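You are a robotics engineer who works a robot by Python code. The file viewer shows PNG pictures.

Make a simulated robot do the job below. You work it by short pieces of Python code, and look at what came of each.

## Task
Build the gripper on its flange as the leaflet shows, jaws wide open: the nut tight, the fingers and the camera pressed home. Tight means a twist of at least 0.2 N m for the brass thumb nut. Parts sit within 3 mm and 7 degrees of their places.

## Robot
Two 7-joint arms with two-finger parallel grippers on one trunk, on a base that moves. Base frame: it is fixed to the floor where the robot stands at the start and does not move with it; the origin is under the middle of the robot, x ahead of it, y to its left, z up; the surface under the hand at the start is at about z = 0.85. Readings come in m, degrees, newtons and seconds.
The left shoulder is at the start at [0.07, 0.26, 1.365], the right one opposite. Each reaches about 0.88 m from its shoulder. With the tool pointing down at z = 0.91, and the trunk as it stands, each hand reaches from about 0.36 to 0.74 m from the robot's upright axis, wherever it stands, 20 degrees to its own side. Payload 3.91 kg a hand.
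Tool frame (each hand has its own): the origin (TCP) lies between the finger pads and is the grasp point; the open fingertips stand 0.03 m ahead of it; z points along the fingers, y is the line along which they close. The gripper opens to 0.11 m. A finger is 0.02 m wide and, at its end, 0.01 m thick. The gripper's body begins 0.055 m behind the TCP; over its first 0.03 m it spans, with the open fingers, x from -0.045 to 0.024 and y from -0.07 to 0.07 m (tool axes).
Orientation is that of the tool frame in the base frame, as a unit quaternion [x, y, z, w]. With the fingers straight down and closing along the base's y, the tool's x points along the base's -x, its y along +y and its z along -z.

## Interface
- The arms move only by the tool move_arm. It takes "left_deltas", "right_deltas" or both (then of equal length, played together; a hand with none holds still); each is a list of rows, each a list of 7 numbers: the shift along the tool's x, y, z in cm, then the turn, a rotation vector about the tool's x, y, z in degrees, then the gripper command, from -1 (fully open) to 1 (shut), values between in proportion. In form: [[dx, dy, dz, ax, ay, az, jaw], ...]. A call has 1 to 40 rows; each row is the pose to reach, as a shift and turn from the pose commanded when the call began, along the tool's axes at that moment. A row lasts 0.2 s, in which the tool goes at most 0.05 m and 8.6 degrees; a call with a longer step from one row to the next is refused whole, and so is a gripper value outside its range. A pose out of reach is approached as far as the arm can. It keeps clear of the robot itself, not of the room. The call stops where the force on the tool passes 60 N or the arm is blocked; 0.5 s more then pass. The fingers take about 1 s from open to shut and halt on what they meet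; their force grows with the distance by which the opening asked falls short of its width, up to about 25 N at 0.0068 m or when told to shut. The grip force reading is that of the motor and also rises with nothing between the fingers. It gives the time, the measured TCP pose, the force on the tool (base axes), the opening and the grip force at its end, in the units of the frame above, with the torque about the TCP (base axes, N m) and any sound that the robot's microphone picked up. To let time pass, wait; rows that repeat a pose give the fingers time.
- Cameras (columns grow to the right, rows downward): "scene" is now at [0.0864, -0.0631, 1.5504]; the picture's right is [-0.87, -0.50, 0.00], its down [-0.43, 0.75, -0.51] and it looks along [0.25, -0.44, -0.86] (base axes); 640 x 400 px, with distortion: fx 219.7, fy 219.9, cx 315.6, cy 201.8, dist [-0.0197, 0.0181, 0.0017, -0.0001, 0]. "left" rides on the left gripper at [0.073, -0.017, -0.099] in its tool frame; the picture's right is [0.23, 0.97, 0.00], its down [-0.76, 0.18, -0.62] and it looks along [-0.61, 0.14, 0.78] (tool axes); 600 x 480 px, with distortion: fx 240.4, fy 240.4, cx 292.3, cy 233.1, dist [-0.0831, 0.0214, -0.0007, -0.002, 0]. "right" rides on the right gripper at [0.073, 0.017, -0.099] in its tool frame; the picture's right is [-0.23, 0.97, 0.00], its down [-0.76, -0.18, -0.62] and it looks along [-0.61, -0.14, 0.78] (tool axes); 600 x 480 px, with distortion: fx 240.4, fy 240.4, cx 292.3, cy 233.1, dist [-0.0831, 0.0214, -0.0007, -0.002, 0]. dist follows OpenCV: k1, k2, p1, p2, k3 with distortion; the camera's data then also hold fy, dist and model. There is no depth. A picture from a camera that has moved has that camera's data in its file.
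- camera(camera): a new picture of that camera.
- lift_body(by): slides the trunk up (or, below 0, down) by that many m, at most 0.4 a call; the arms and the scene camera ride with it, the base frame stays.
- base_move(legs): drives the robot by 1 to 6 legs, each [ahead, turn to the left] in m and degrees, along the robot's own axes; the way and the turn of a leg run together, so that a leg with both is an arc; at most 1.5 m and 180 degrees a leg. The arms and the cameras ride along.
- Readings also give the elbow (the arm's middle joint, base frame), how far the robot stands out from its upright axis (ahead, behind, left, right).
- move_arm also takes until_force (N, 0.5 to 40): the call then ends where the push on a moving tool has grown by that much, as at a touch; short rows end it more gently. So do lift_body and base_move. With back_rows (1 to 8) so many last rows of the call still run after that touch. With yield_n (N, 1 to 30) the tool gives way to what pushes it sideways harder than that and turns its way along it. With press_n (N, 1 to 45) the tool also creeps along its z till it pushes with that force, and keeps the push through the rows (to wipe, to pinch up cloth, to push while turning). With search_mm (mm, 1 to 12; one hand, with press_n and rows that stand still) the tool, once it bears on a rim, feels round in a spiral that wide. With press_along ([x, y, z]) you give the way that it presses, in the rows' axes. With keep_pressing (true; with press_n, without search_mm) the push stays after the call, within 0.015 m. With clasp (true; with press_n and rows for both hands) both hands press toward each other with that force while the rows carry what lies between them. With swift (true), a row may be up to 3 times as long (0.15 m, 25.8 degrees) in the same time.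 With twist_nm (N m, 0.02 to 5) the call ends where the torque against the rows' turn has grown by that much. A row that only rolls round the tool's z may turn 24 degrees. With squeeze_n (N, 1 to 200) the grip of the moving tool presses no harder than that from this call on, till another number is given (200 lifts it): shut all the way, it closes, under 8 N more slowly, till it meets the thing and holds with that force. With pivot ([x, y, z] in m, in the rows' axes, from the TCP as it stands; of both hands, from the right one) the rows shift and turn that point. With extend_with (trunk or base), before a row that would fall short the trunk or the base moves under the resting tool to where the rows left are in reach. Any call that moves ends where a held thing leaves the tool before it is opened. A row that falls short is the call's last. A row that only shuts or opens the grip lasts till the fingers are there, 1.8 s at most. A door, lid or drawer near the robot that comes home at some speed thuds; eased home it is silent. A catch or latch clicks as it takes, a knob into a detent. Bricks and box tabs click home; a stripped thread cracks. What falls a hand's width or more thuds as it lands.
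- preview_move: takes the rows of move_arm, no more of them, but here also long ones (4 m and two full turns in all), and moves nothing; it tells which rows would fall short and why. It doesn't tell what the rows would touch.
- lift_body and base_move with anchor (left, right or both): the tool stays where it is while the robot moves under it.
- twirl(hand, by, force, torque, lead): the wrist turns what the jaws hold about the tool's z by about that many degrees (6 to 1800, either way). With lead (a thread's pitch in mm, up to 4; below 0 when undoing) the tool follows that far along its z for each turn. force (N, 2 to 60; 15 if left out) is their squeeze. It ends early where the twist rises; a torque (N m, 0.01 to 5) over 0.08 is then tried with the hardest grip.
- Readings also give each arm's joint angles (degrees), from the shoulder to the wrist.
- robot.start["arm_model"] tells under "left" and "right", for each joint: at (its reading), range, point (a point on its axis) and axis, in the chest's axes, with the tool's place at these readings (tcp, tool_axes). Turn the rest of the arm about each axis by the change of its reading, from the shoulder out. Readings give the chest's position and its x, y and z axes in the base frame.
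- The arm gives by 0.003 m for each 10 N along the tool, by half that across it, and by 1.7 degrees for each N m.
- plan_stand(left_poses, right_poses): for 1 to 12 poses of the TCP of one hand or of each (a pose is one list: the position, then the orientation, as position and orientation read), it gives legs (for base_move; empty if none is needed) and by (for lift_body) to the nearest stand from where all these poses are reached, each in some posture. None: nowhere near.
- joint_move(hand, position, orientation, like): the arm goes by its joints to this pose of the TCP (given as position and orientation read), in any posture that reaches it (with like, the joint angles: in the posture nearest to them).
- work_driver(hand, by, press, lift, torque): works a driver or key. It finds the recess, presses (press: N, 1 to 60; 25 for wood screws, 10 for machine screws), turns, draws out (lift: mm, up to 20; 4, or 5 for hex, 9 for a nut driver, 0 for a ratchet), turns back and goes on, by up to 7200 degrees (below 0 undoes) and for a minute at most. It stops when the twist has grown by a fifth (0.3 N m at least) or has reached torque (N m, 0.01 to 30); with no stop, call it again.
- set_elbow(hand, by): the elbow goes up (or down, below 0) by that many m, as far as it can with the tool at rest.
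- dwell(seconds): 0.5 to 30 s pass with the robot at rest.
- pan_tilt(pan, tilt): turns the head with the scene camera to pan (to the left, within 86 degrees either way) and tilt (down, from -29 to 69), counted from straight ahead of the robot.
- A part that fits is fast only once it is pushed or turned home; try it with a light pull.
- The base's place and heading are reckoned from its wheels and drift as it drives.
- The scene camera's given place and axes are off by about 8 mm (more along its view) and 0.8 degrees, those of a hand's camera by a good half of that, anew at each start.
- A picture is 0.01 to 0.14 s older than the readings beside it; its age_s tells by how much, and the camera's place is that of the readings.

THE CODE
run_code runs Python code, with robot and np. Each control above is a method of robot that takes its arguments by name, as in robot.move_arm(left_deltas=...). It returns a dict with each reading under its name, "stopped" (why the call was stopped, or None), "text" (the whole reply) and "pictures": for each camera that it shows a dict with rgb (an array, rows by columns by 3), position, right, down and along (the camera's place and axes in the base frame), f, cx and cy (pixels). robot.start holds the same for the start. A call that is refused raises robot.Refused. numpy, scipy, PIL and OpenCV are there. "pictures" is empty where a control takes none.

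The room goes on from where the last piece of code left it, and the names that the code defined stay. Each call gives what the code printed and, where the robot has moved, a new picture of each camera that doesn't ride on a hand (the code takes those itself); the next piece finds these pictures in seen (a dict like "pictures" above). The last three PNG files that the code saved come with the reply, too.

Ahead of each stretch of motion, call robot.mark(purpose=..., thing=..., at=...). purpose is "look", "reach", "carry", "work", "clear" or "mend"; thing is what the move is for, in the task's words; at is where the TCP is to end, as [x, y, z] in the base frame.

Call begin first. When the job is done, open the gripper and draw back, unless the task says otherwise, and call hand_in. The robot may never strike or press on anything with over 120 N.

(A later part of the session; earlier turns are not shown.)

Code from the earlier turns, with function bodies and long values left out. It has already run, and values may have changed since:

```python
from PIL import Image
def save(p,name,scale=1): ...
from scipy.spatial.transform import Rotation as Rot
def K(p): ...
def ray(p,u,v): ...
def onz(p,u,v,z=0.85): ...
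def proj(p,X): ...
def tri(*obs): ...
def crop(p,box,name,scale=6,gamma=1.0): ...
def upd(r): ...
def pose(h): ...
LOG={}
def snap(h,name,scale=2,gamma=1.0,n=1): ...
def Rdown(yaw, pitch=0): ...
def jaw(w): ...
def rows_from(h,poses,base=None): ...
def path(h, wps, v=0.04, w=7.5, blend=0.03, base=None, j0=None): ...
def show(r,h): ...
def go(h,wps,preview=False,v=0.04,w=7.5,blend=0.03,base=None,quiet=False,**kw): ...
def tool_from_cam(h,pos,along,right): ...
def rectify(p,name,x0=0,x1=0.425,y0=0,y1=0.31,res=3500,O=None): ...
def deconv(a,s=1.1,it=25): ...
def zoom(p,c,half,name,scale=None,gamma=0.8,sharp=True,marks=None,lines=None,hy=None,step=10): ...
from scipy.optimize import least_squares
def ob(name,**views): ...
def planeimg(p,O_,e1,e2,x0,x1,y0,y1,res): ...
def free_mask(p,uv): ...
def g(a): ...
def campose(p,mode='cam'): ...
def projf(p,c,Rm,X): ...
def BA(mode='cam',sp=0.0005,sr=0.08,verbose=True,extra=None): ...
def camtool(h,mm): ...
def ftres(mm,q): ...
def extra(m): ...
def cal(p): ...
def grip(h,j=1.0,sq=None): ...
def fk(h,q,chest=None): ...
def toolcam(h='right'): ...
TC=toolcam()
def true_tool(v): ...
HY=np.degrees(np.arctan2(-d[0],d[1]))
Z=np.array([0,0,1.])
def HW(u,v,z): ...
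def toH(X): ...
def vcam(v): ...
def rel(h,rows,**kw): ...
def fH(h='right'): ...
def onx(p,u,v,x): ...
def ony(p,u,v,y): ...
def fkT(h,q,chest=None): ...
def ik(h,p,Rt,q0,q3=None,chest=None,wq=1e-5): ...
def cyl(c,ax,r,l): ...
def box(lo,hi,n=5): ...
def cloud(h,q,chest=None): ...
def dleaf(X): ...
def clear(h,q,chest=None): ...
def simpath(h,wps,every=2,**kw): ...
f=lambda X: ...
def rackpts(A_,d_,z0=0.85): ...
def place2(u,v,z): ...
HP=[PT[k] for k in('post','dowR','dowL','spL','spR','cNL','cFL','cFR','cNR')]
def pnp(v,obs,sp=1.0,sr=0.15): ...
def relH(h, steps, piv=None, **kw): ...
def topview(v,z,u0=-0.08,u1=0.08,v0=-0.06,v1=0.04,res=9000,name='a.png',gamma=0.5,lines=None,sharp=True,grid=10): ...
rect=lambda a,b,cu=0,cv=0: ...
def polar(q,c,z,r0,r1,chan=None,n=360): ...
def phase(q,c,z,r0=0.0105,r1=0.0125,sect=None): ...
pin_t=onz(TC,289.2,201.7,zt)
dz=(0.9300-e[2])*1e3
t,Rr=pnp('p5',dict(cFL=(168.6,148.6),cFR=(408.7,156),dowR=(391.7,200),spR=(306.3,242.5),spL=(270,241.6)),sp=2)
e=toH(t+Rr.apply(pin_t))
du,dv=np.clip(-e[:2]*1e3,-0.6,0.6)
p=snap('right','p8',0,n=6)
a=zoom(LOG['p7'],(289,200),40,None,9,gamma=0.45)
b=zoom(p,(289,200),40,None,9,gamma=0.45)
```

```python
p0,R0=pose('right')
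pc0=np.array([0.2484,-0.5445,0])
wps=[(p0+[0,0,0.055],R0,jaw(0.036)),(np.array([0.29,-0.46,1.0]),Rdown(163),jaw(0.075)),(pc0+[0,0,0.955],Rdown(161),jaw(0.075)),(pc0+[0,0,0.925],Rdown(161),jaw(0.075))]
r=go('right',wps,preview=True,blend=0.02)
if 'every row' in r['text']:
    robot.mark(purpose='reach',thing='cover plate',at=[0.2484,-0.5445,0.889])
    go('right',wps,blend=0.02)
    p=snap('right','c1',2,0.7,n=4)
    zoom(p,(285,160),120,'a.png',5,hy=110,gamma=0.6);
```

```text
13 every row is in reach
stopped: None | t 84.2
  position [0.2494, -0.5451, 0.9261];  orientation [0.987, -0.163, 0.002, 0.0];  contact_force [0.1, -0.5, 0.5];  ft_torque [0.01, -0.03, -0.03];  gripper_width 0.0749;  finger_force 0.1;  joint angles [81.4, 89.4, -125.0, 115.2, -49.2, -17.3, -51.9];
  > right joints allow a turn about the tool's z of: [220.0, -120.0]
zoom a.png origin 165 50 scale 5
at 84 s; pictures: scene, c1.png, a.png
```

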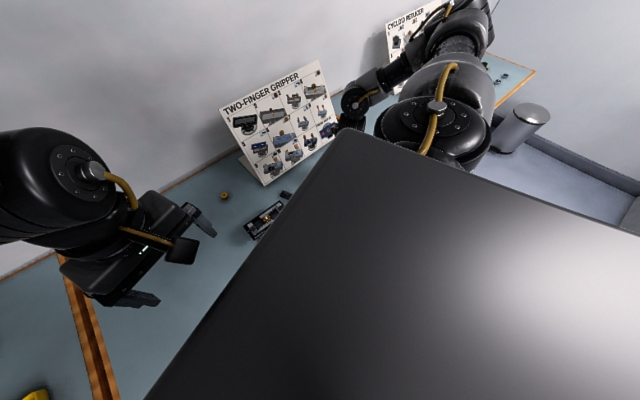

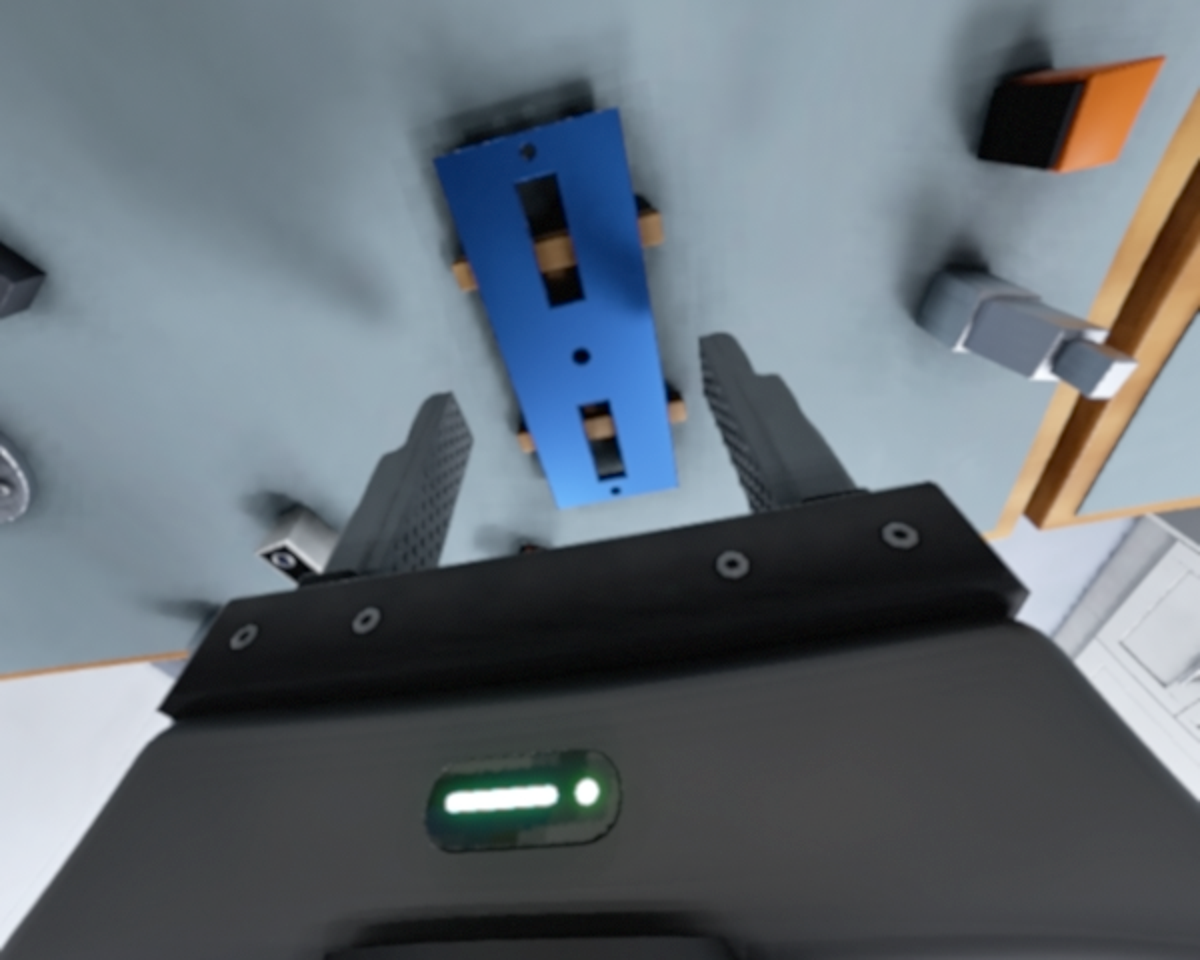

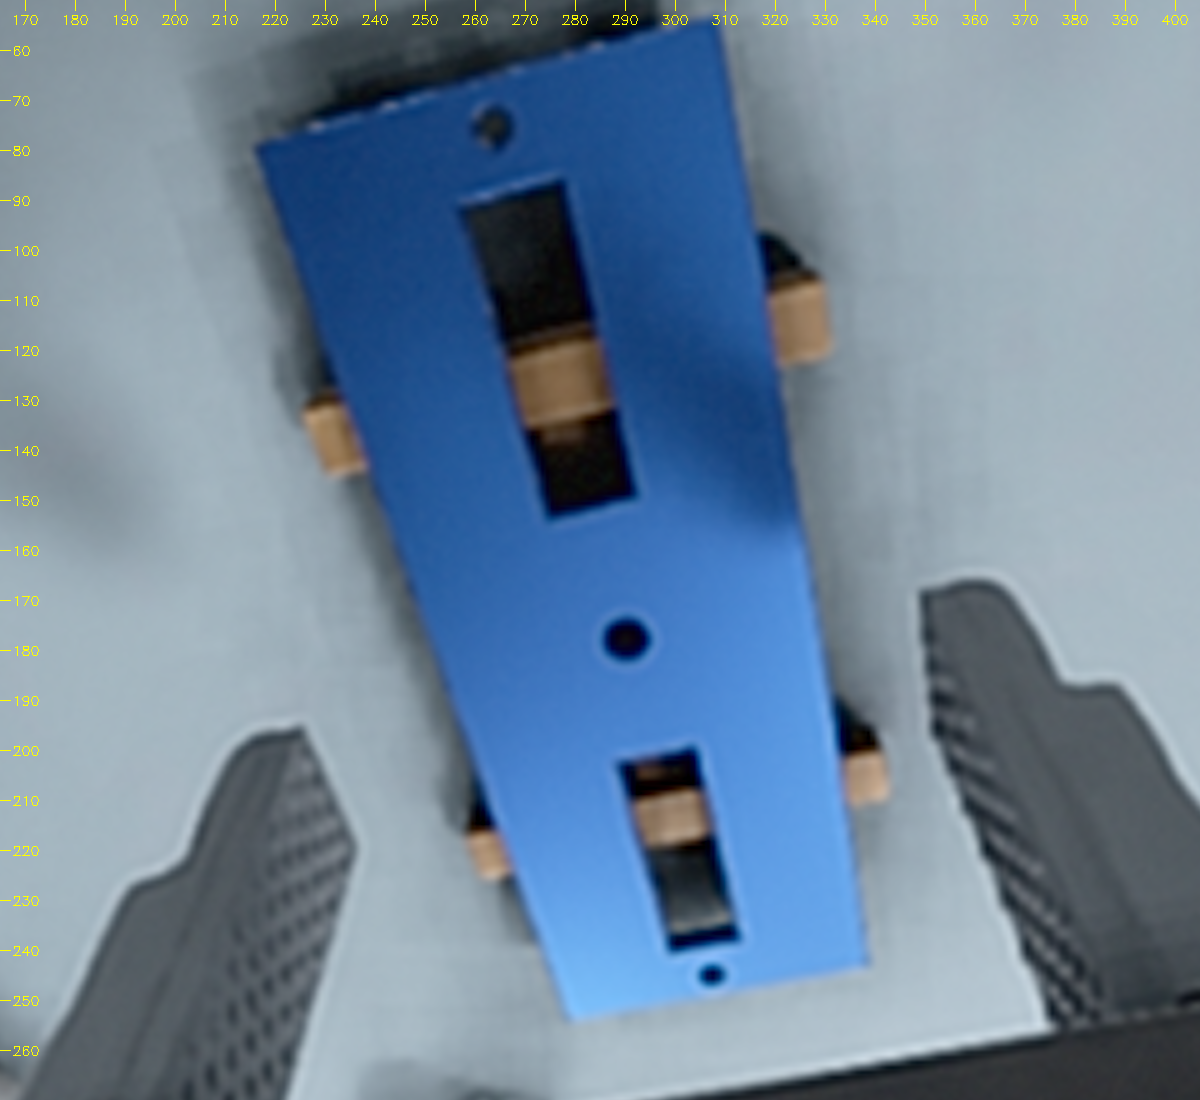

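```python
c=cal('c1')
ptsC=dict(k1=(216,79),k2=(308.7,53.3),k3=(339,243),k4=(278.7,254.5),h1=(263.3,75.3),hc=(290.3,177.8),h2=(307.4,245),s1=(256.8,91.5),s2=(278,85.7),s3=(292.6,149),s4=(274.5,154),s5=(288.5,202.2),s6=(304,199.3),s7=(313.3,238),s8=(298.8,240.7))
for z in[0.861,0.863,0.865]:
    W={k:onz(c,*uv,z) for k,uv in ptsC.items()};print(z,np.linalg.norm(W['h1']-W['h2']),np.linalg.norm(W['k1']-W['k2']),np.linalg.norm(W['k1']-W['k4']))
print(tri((c,*ptsC['hc']),(cal('p1'),123.7,48.5),(cal('bush1'),291,253.6)),tri((c,*ptsC['h2']),(cal('p1'),177,170)))
zc=0.864;W={k:onz(c,*uv,zc) for k,uv in ptsC.items()}
ax=W['h1']-W['h2']+(W['k1']-W['k4'])+(W['k2']-W['k3']);ax/=np.linalg.norm(ax);ay=np.cross(Z,ax);cc=np.mean([W[k] for k in('k1','k2','k3','k4','h1','h2','hc')],0)
print(cc,np.degrees(np.arctan2(ax[1],ax[0])))
for k,X in W.items(): print(k,np.round([(X-cc)@ax*1e3,(X-cc)@ay*1e3],1),end='; ')
print();print(LOG['c1']['tR'].inv().apply(cc-LOG['c1']['tp']))
b1=proj(cal('bush1'),[W['k3'],W['k2']]+[W['k3']-0.003*Z,W['k3']-0.004*Z]);print(b1)
a=zoom(LOG['bush1'],(360,215),15,None,22,gamma=0.5,step=5);b=zoom(LOG['c1'],(306,238),15,None,22,gamma=0.5,step=5,marks=proj(c,[W['s7'],W['s8'],W['s7']-0.003*Z,W['s8']-0.003*Z]));Image.fromarray(np.hstack([a,b])).save('a.png')
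```

```text
0.861 0.13788092751122094 0.05682960596498737 0.14826395165798553
0.863 0.13623399282915413 0.05615079816523341 0.14649299574339075
0.865 0.13458705814708732 0.05547199036547944 0.14472203982879592
(array([ 0.2473, -0.5455,  0.8662]), [array([ 0.5, -0.4]), array([-1.9, -0.9]), array([ 0.7, -0.3])]) (array([ 0.183 , -0.523 ,  0.8645]), [array([ 0.3, -0.5]), array([-0.5,  0.6])])
[ 0.2462 -0.5443  0.864 ] -18.980889407007666
k1 [72.6 27.9]; k2 [ 72.4 -27.9]; k3 [-72.1 -28.4]; k4 [-73.   28.4]; h1 [67.7  0.1]; hc [ 0.1 -0.1]; h2 [-67.7   0. ]; s1 [60.4  6.5]; s2 [60.4 -6.8]; s3 [20.7 -6.6]; s4 [20.2  6.5]; s5 [-20.    6.2]; s6 [-20.2  -6.3]; s7 [-60.8  -6.6]; s8 [-60.9   6.6]; 
[-0.0035  0.0003  0.0621]
[[371.5482 212.6697]
 [207.6808 242.8588]
 [370.5681 210.6712]
 [370.2463 210.0155]]
zoom None origin 345 200 scale 22
zoom None origin 291 223 scale 22
at 84 s; pictures: a.png
```

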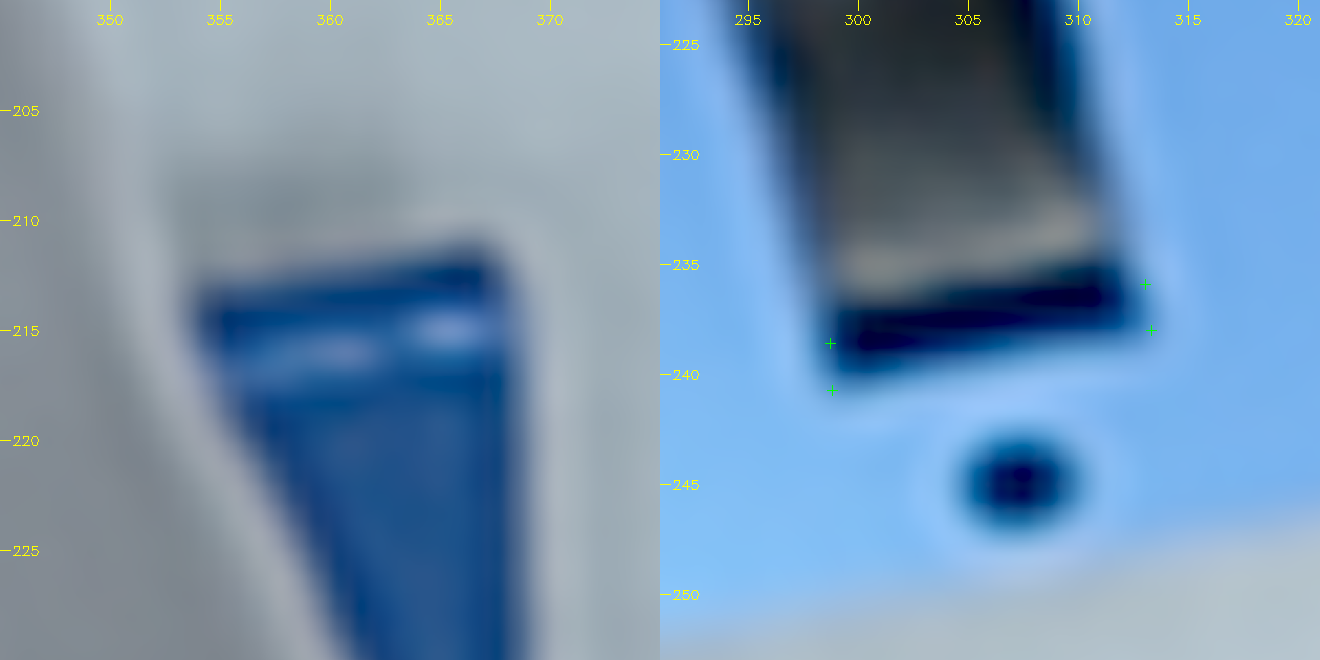

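```python
zc=0.8664;W={k:onz(c,*uv,zc) for k,uv in ptsC.items()};cc=np.mean([W[k] for k in('k1','k2','k3','k4','h1','h2','hc')],0)
o_=LOG['c1']['tR'].inv().apply(cc-LOG['c1']['tp']);print(o_)
CM={k:np.array([(X-cc)@ax,(X-cc)@ay,0]) for k,X in W.items()}
j=jaw(0.068);dz=(o_[2]+0.005-0.03)*100
rel('right',[[o_[0]*100*k,o_[1]*100*k,dz*s_,0,0,0.2*k,j] for k,s_ in[(0.5,0.2),(1,0.55),(1,0.85),(1,1)]])
grip('right',1,22)
p=snap('right','c2',0,n=4)
zoom(p,(285,175),140,'a.png',5,hy=120,gamma=0.6);
```

```text
[-0.0024  0.0006  0.0597]
stopped: None | t 86.0
  position [0.246, -0.5444, 0.89];  orientation [0.987, -0.163, 0.001, 0.0];  contact_force [-0.5, 0.1, -0.8];  ft_torque [0.0, 0.02, 0.0];  gripper_width 0.068;  finger_force 0.0;  joint angles [75.8, 85.4, -128.1, 110.9, -39.8, -17.6, -53.6];
  > right joints allow a turn about the tool's z of: [220.0, -120.0]
stopped: None | t 87.3
  position [0.2469, -0.5456, 0.8906];  orientation [0.987, -0.163, 0.001, 0.0];  contact_force [-0.1, -0.1, 1.7];  ft_torque [-0.01, 0.0, -0.02];  gripper_width 0.0552;  finger_force 22.3;  joint angles [75.8, 85.5, -128.0, 111.0, -40.0, -17.6, -53.6];
  > right joints allow a turn about the tool's z of: [220.0, -120.0]
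zoom a.png origin 145 55 scale 5
at 87 s; pictures: scene, a.png
```

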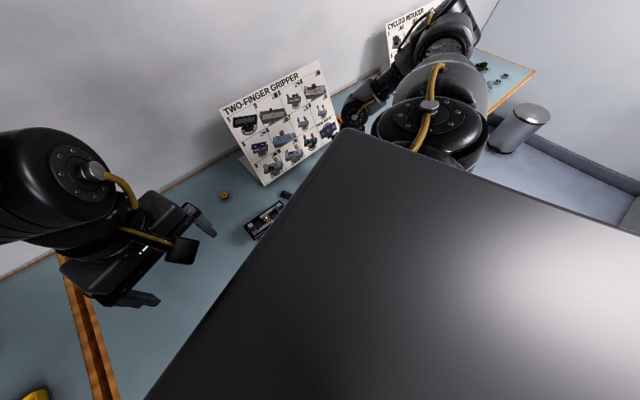

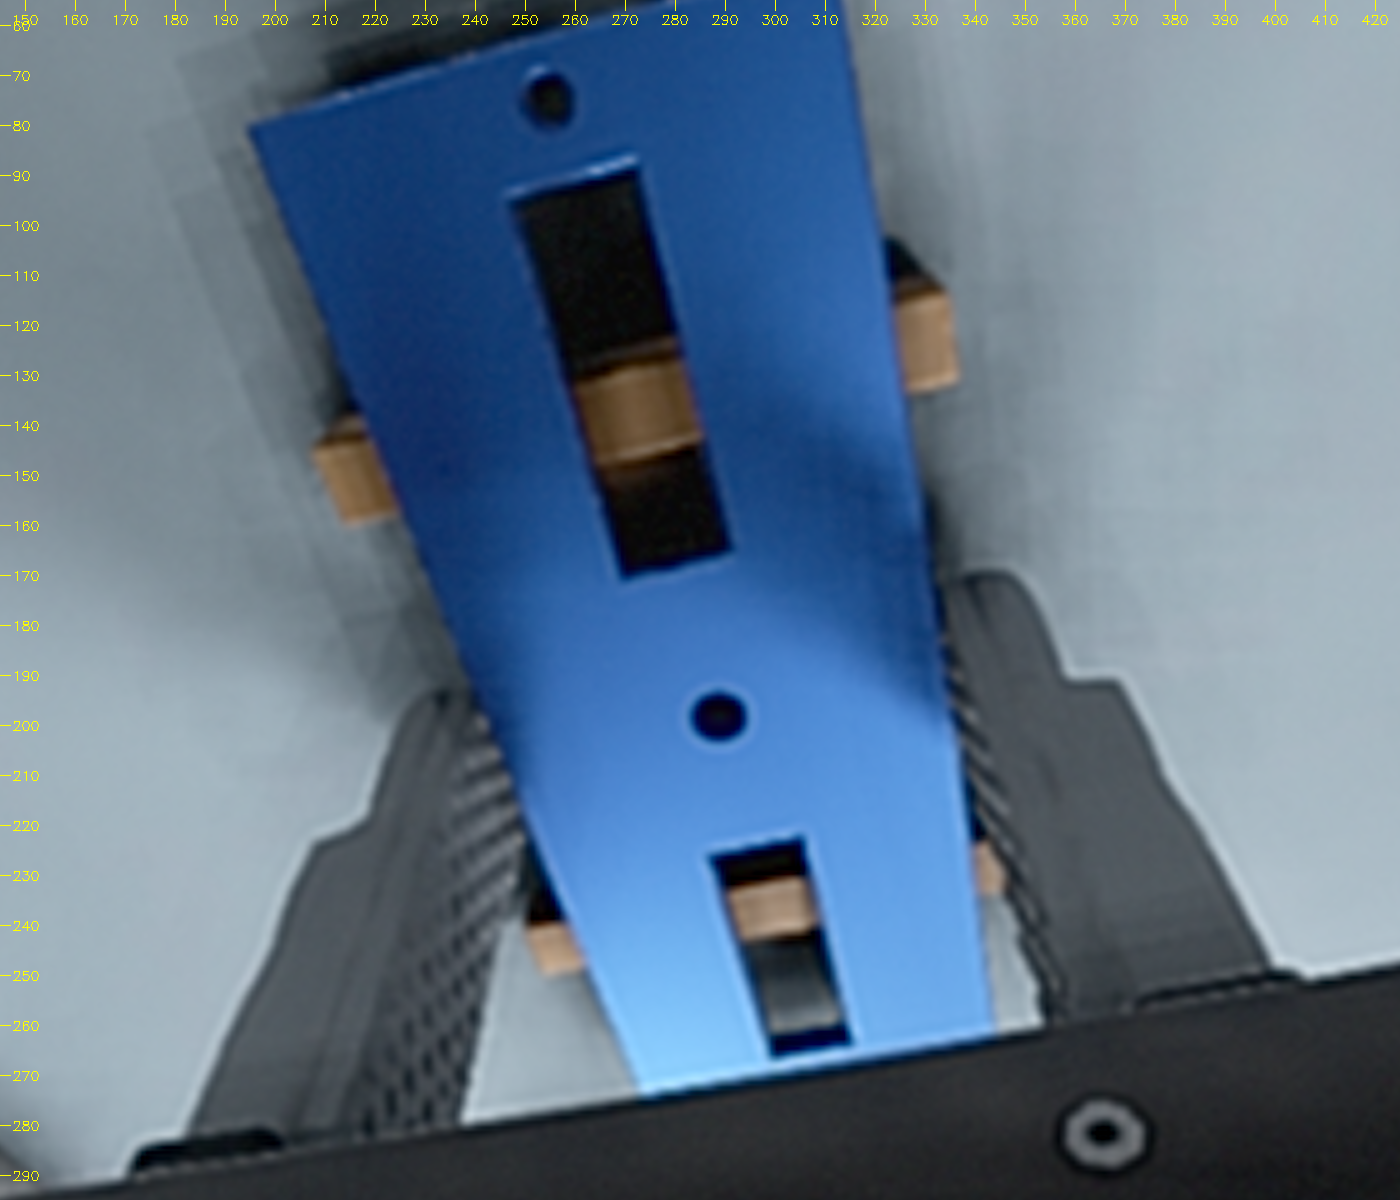

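```python
def fitpart(model,obs,x0,cam=None,prior=None):
    # pose (in the tool frame) of a part from its points in the hand picture
    cam=cam or TC;Rm=np.stack([cam['right'],cam['down'],cam['along']],1)
    X=np.array([model[k] for k in obs]);uv=np.array(list(obs.values()));t0,R0_=x0
    pr=np.array(prior or [2,2,1,2,2,2])
    def ps(x): return t0+x[:3]*1e-3,Rot.from_rotvec(np.radians(x[3:]))*R0_
    def f(x):
        t,Rr=ps(x);return np.r_[((projf(cam,cam['position'],Rm,t+Rr.apply(X))-uv)/0.5).ravel(),x/pr]
    s=least_squares(f,np.zeros(6));print('part d',np.round(s.x,2),'rms',np.round(np.sqrt(np.mean(s.fun[:-6]**2))*0.5,2));return ps(s.x)
cobs=dict(k1=(194.5,80),h1=(254.7,75.2),hc=(288.8,198.3),s1=(246.6,94.5),s2=(272.6,87.3),s3=(291.7,164.7),s4=(269.2,171),s5=(286.7,226),s6=(306,222),s7=(315.5,263.5),s8=(299,266.7))
ct_,cR_=fitpart(CM,cobs,(np.array([0,0,0.025]),Rot.from_euler('x',180,degrees=True)))
Rp=Rdown(HY+90);tp=HW(0,0,0.982)-Rp.apply([ct_[0],ct_[1],0])
p0,R0=pose('right')
wps=[(p0+[0,0,0.08],R0,1),(np.array([0.31,-0.39,1.015]),Rdown(105),1),(tp+[0,0,0.028],Rp,1),(tp,Rp,1)]
r=go('right',wps,preview=True,blend=0.02)
if 'every row' in r['text']:
    robot.mark(purpose='carry',thing='cover plate',at=[float(x) for x in HW(0,0,0.948)])
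    go('right',wps,blend=0.02)
    p=snap('right','c3',0,n=6)
    zoom(p,(285,165),140,'a.png',5,hy=130,gamma=0.55,marks=np.r_[proj(cal(p),HP),proj(TC,ct_+cR_.apply(list(CM.values())))]);
```

```text
part d [ 0.65  0.27  0.51  0.86 -0.18  0.24] rms 0.36
17 every row is in reach
stopped: None | t 91.4
  position [0.3802, -0.2457, 0.9821];  orientation [-0.576, 0.817, 0.001, -0.002];  contact_force [-0.3, -0.1, -0.9];  ft_torque [-0.03, 0.01, -0.03];  gripper_width 0.0552;  finger_force 21.9;  joint angles [86.5, 36.8, -114.6, 126.6, -69.7, -17.6, 106.8];
  > right joints allow a turn about the tool's z of: [60.0, -280.0]
zoom a.png origin 145 35 scale 5
at 91 s; pictures: scene, a.png
```

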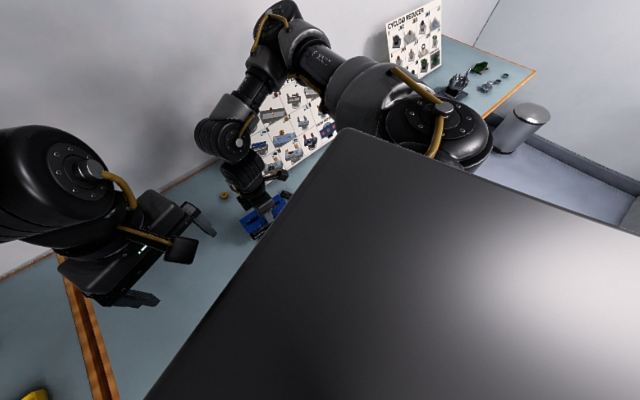

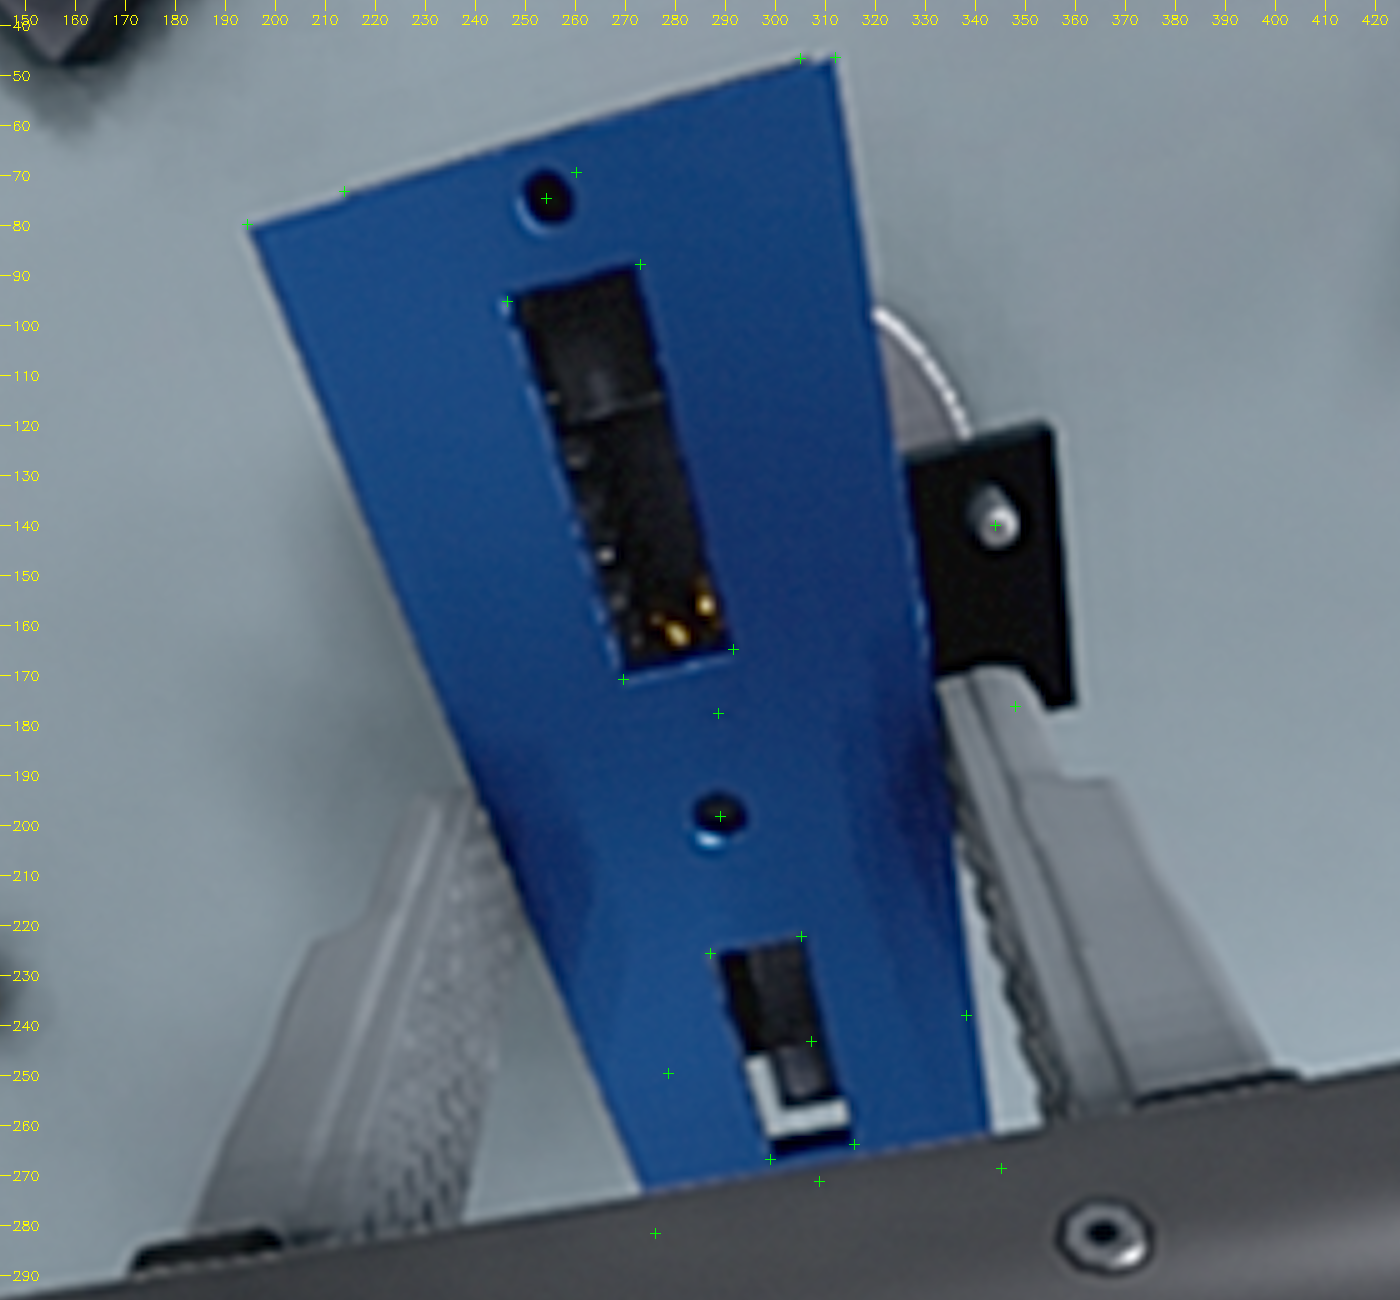

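```python
c=cal('p8');t,Rr=pnp('p8',dict(cFL=(164.8,151),cFR=(413,158),dowR=(395.5,204),spR=(307.4,247.7),spL=(269.8,246.5)),sp=2);c=cal('p8')
for z in[0.942,0.9435,0.945]:
    print(z,np.round(toH([onz(c,*uv,z) for uv in[(376.3,215.5),(400,216.3),(395.5,233),(372.7,232.7),(177.3,212),(202.5,212),(206.5,230),(182.3,229.5)]])[:,:2]*1e3,1).tolist())
print(np.round(toH([onz(c,*uv,0.9175) for uv in[(367,191.5),(387,192),(394.5,165.8),(267,162)]])*1e3,1))
posts=lambda s_,z=0.9435:[HW(s_*u,v,z) for u,v in[(0.0456,-0.006),(0.0596,-0.006),(0.0596,0.006),(0.0456,0.006),(0.0456,-0.006)]]
c=cal('c3')
L_=[proj(c,posts(1)),proj(c,posts(-1)),proj(c,[HW(-0.0718,0.01,0.9188),HW(-0.0718,-0.01,0.9188)])]
a=zoom(LOG['c3'],(263,108),28,None,12,gamma=0.35,lines=L_);b=zoom(LOG['c3'],(302,245),28,None,12,gamma=0.35,lines=L_);Image.fromarray(np.hstack([a,b])).save('a.png')
p=LOG['c3'];print(np.round(toH(p['tp']+p['tR'].apply(ct_+cR_.apply([CM[k] for k in('h1','hc','h2','k1','k2')])))*1e3,1))
```

```text
pnp d [ 0.31 -0.66  0.66  0.03 -0.07  0.09] res [-0.1  0.5  0.6  0.4 -0.3 -0.7  0.  -0.4 -0.3  0.1]
0.942 [[48.4, 2.4], [62.4, 2.2], [63.4, -9.8], [49.3, -9.9], [-62.4, 2.0], [-48.2, 2.3], [-48.4, -10.2], [-62.6, -10.2]]
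0.9435 [[47.8, 3.4], [61.5, 3.2], [62.5, -8.7], [48.6, -8.8], [-61.6, 3.0], [-47.6, 3.3], [-47.7, -9.0], [-61.8, -9.0]]
0.945 [[47.1, 4.4], [60.7, 4.2], [61.6, -7.5], [47.9, -7.6], [-60.8, 4.1], [-47.0, 4.3], [-47.1, -7.9], [-61.0, -7.8]]
[[ 49.1   4.2 917.5]
 [ 62.3   4.3 917.5]
 [ 62.2  22.1 917.5]
 [-13.9  21.7 917.5]]
zoom None origin 235 80 scale 12
zoom None origin 274 217 scale 12
[[ 66.5  -0.4 956.5]
 [ -0.1   0.  956.6]
 [-66.9   0.8 956.7]
 [ 71.6  26.8 956.8]
 [ 70.9 -28.1 956.2]]
at 91 s; pictures: a.png
```

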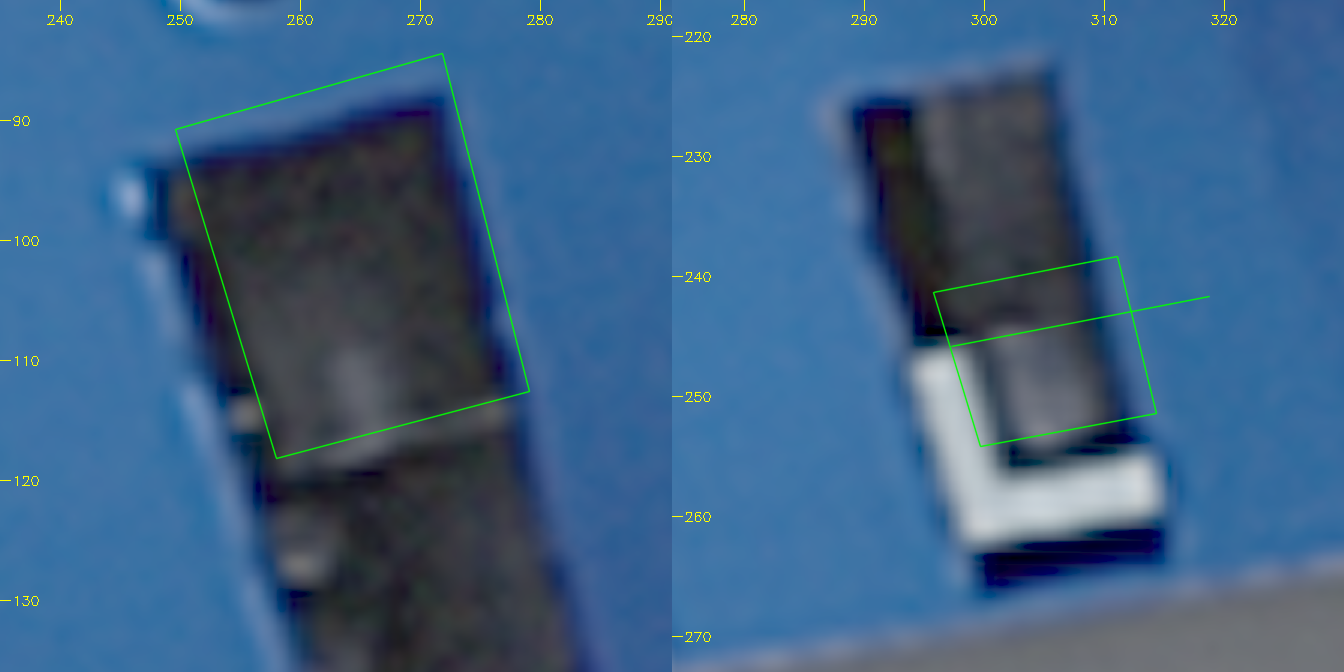

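```python
c=cal('p8');print(np.round(toH([onz(c,*uv,0.9475) for uv in[(376.3,215.5),(400,216.3),(395.5,233),(372.7,232.7),(177.3,212),(202.5,212),(206.5,230),(182.3,229.5)]])[:,:2]*1e3,1).tolist())
t,Rr=pnp('c3',{'spR':(344.3,139.9),(-0.0597,0.006,0.9475):(301.3,256.8),(0.0458,0.006,0.9475):(257.5,120.3)},sp=1.2,sr=0.25)
pl=toH(t+Rr.apply(ct_+cR_.apply([CM[k] for k in('h1','hc','h2')])))*1e3;print(np.round(pl,1))
c=cal('c3')
L_=[proj(c,posts(1,0.9475)),proj(c,posts(-1,0.9475)),proj(c,[HW(-0.0718,0.01,0.9188),HW(-0.0718,-0.01,0.9188)])]
a=zoom(LOG['c3'],(263,108),28,None,12,gamma=0.35,lines=L_);b=zoom(LOG['c3'],(302,245),28,None,12,gamma=0.35,lines=L_);Image.fromarray(np.hstack([a,b])).save('a.png')
```

```text
[[45.9, 6.0], [59.2, 5.9], [60.1, -5.6], [46.8, -5.7], [-59.4, 5.7], [-45.9, 6.0], [-46.1, -5.9], [-59.6, -5.9]]
pnp d [ 0.2  -0.59  0.75  0.1  -0.07 -0.3 ] res [-0.1  0.  -0.4  0.4  0.3 -0.3]
[[ 66.9  -0.4 957.1]
 [  0.3   0.4 957.3]
 [-66.5   1.5 957.6]]
zoom None origin 235 80 scale 12
zoom None origin 274 217 scale 12
at 91 s; pictures: a.png
```

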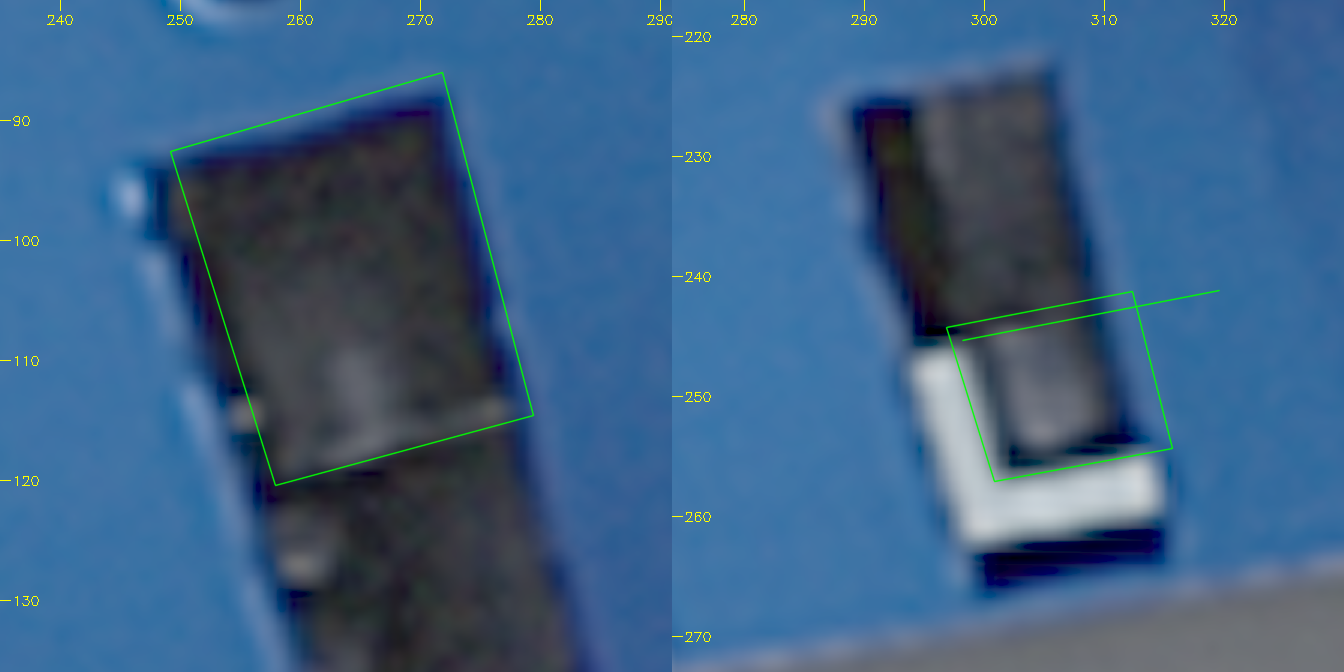

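```python
relH('right',[(-0.2,-0.3,-1,0.5,1),(-0.3,-0.55,-2.2,0.85,1)]+[(-0.3,-0.55,-z,0.85,1) for z in[3.3,4.5,5.7,7,8.5,10.5,13,16,19]],until_force=2)
p=snap('right','c4',0,n=6)
zoom(p,(285,165),140,'b.png',5,hy=130,gamma=0.5,marks=np.r_[proj(cal(p),HP),proj(TC,ct_+cR_.apply(list(CM.values())))]);
```

```text
stopped: stopped in row 6 (right hand): the force on the tool changed by as much as was asked; the commanded pose now lies on the row's line, as far along as the tool got | t 93.1
  position [0.3799, -0.2457, 0.9767];  orientation [-0.581, 0.814, 0.002, -0.002];  contact_force [-0.3, 0.7, -0.2];  ft_torque [0.03, 0.04, -0.04];  gripper_width 0.0552;  finger_force 21.7;  joint angles [85.9, 36.7, -114.6, 126.0, -69.4, -17.9, 105.6];
  > right joints allow a turn about the tool's z of: [60.0, -280.0]
  > stopped in row 6 (right hand): the force on the tool changed by as much as was asked; the commanded pose now lies on the row's line, as far along as the tool got
  H pos [ -0.8   0.2 976.7] force UVz [-0.6 -0.5 -0.2]
zoom b.png origin 145 35 scale 5
at 93 s; pictures: scene, b.png
```

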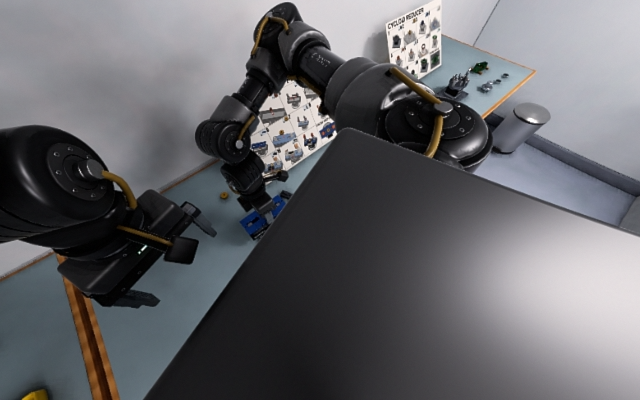

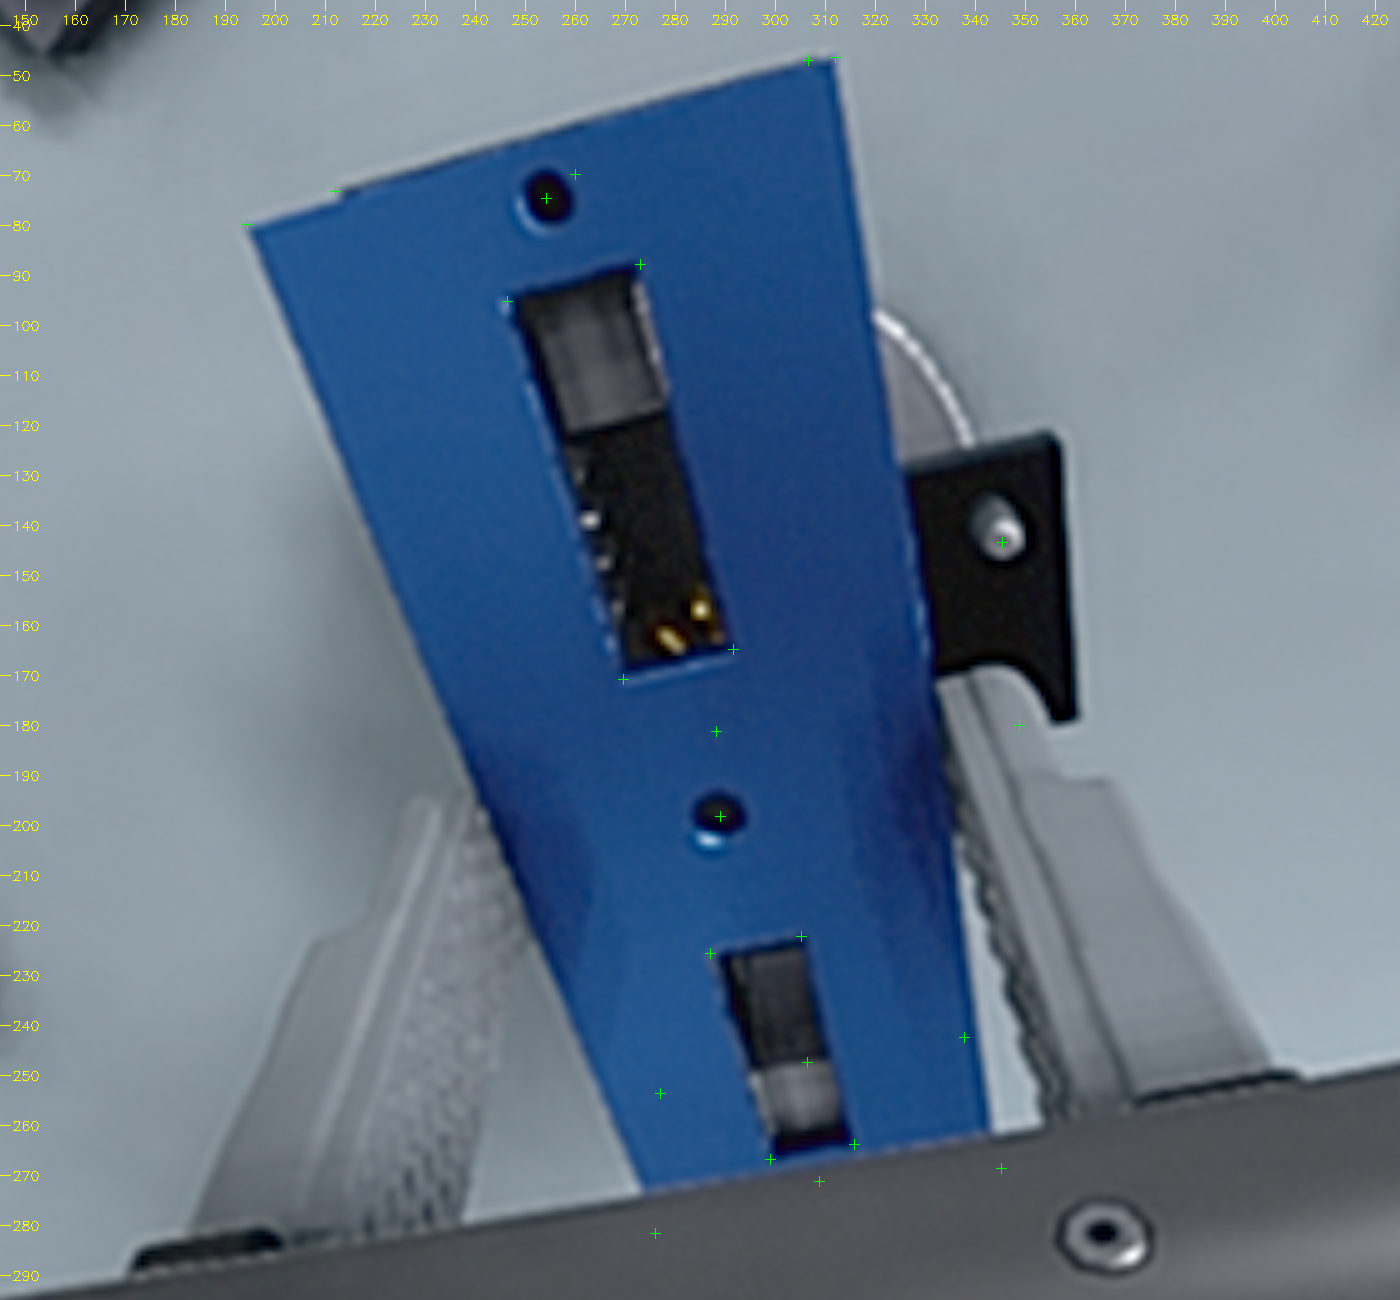

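```python
p=snap('right','c4',0,n=16)
def slot(s_,dz): return [ct_+cR_.apply([s_*u,v,dz]) for u,v in[(0.020,-0.0065),(0.0598,-0.0065),(0.0598,0.0065),(0.020,0.0065),(0.020,-0.0065)]]
a=zoom(p,(263,106),24,None,15,gamma=0.4,step=5);b=zoom(p,(305,252),24,None,15,gamma=0.4,step=5)
L_=[proj(TC,slot(s_,dz)) for s_ in(1,-1) for dz in(0,-0.004)]
a2=zoom(p,(263,106),24,None,15,gamma=0.4,step=5,lines=L_);b2=zoom(p,(305,252),24,None,15,gamma=0.4,step=5,lines=L_)
Image.fromarray(np.vstack([np.hstack([a,b]),np.hstack([a2,b2])])).save('a.png')
```

```text
zoom None origin 239 82 scale 15
zoom None origin 281 228 scale 15
zoom None origin 239 82 scale 15
zoom None origin 281 228 scale 15
at 93 s; pictures: a.png
```

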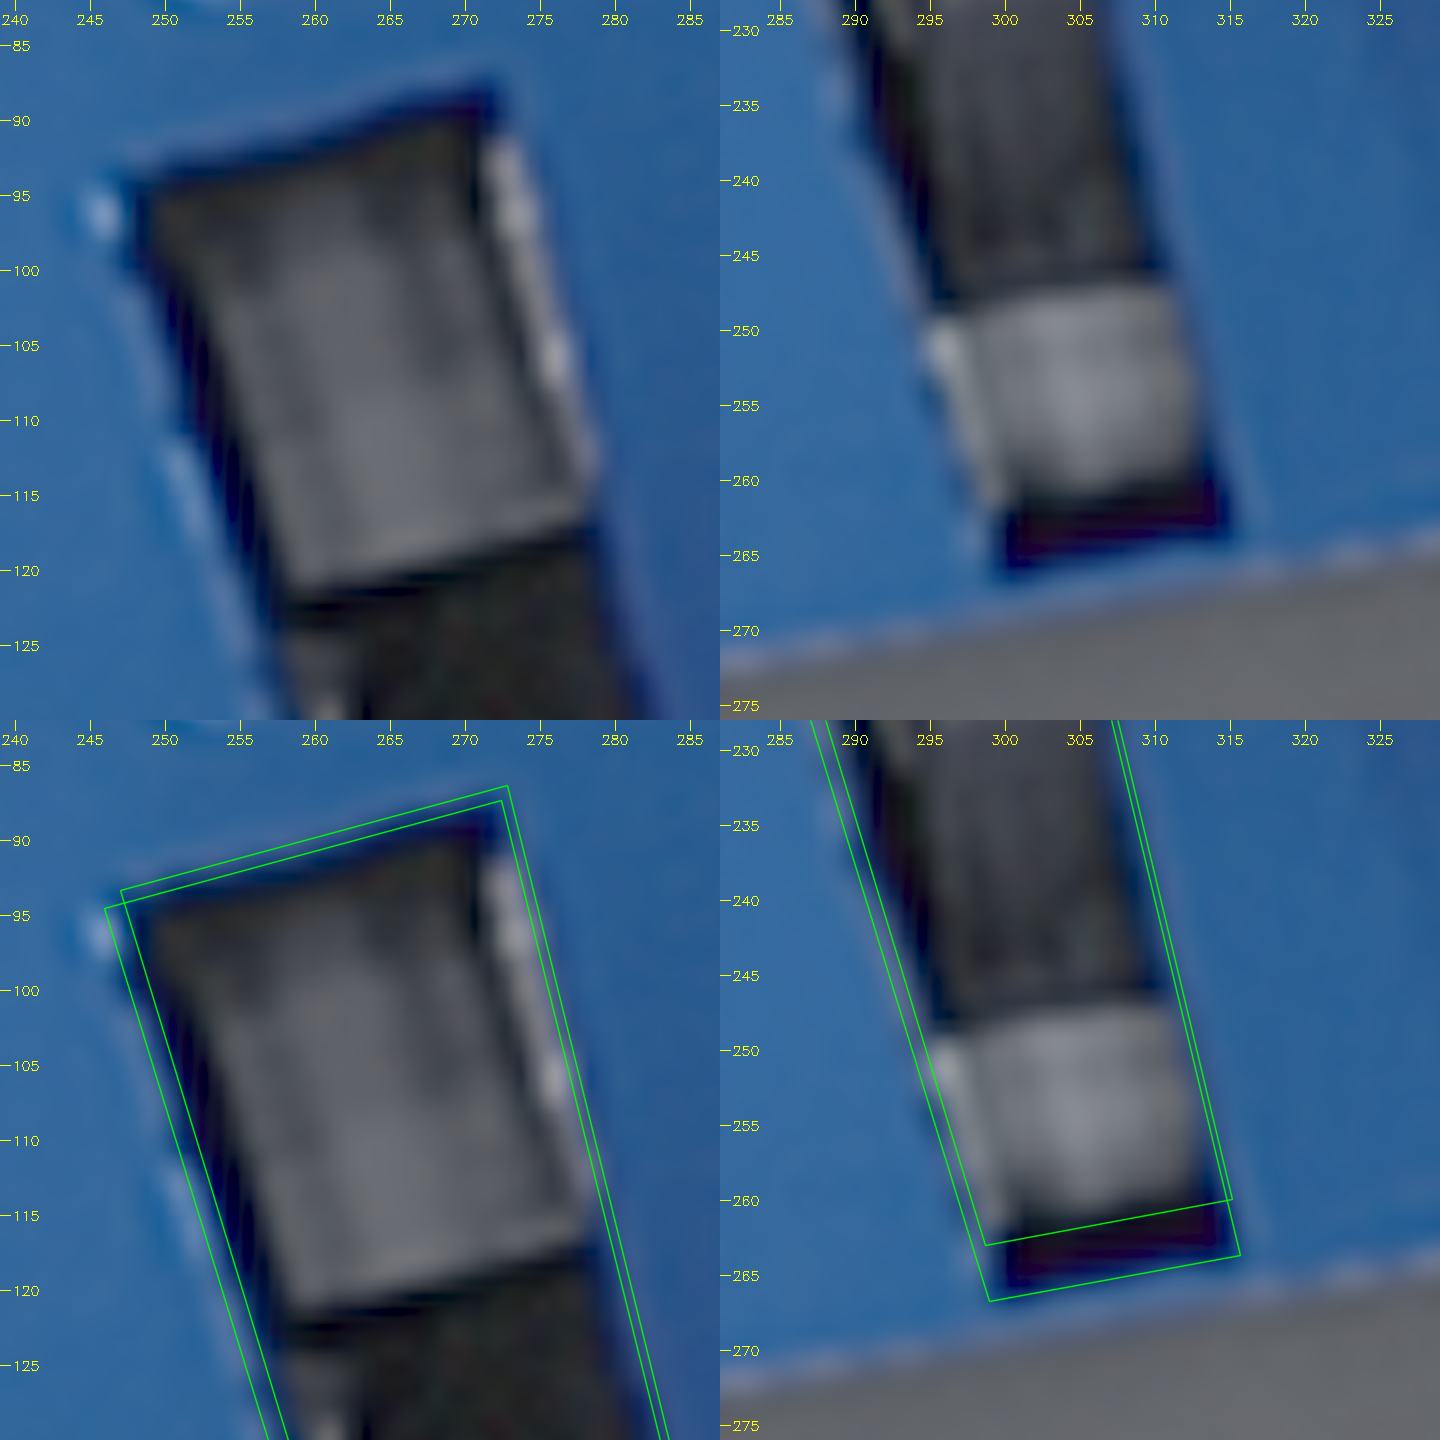

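```python
PCm=dict(TC);Rin=cR_.inv()
PCm['position']=Rin.apply(TC['position']-ct_)
for k in('right','down','along'): PCm[k]=Rin.apply(TC[k])
for dz in(-0.004,-0.0035):
    print(np.round(np.array([onz(PCm,*uv,dz) for uv in[(258.3,121.8),(278.3,116.8),(252.5,103),(275.3,101),(297.3,248.5),(311.5,246.4),(300.5,260),(313,256),(306,261)]])[:,:2]*1e3,1).tolist())
print(np.round(np.array([onz(PCm,*uv,0) for uv in[(260,91.3),(307,265.0),(250.5,107),(275.5,101),(295.7,255),(313.3,254)]])[:,:2]*1e3,1).tolist())
t,Rr=pnp('c4',{'spR':(345.5,142.2),(-0.0459,0.006,0.9475):(297.3,248.6),(0.0459,0.006,0.9475):(258.3,121.8),'cFR':(212.5,73.4)},sp=1.2,sr=0.25)
pl=toH(t+Rr.apply(ct_+cR_.apply([CM[k] for k in('h1','hc','h2')])))*1e3;print(np.round(pl,1))
```

```text
[[45.7, 5.2], [45.7, -5.5], [55.0, 5.3], [53.2, -6.0], [-44.8, 4.3], [-45.4, -6.2], [-57.0, 4.5], [-55.2, -5.6], [-59.1, 0.6]]
[[45.8, 5.1], [45.8, -5.5], [55.1, 5.2], [53.3, -6.0], [-44.4, 4.3], [-45.0, -6.2], [-56.5, 4.4], [-54.8, -5.7], [-58.6, 0.5]]
[[59.5, -0.4], [-59.6, 0.1], [54.0, 6.2], [53.8, -6.3], [-47.2, 6.2], [-49.5, -6.5]]
pnp d [ 0.87 -0.67  1.24  0.19  0.1  -0.35] res [ 0.5  0.3 -0.6  0.2 -0.3 -0.3  0.2  0. ]
[[ 66.8   0.6 952.1]
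 [  0.2   0.7 952.4]
 [-66.6   1.1 952.8]]
at 93 s; pictures: none, as the robot has not moved
```

```python
relH('right',[(0.1,-0.4,0.4,0.2,1),(0.15,-0.8,0.4,0.42,1)]+[(0.15,-0.8,-z,0.42,1) for z in[0,0.8,1.8,3,4.5,6.5,9,12,15]],until_force=2.5)
p=snap('right','c5',0,n=6)
zoom(p,(285,165),140,'b.png',5,hy=130,gamma=0.5,marks=np.r_[proj(cal(p),HP),proj(TC,ct_+cR_.apply(list(CM.values())))]);
```

```text
stopped: None | t 95.8
  position [0.3789, -0.2456, 0.963];  orientation [-0.584, 0.812, 0.003, -0.001];  contact_force [-2.4, 0.5, 0.1];  ft_torque [-0.01, 0.09, -0.16];  gripper_width 0.0552;  finger_force 22.2;  joint angles [83.8, 36.7, -114.9, 124.3, -68.3, -19.7, 103.2];
  > right joints allow a turn about the tool's z of: [70.0, -270.0]
  H pos [ -0.6  -0.8 963. ] force UVz [ 0.3 -2.4  0.1]
zoom b.png origin 145 35 scale 5
at 96 s; pictures: scene, b.png
```

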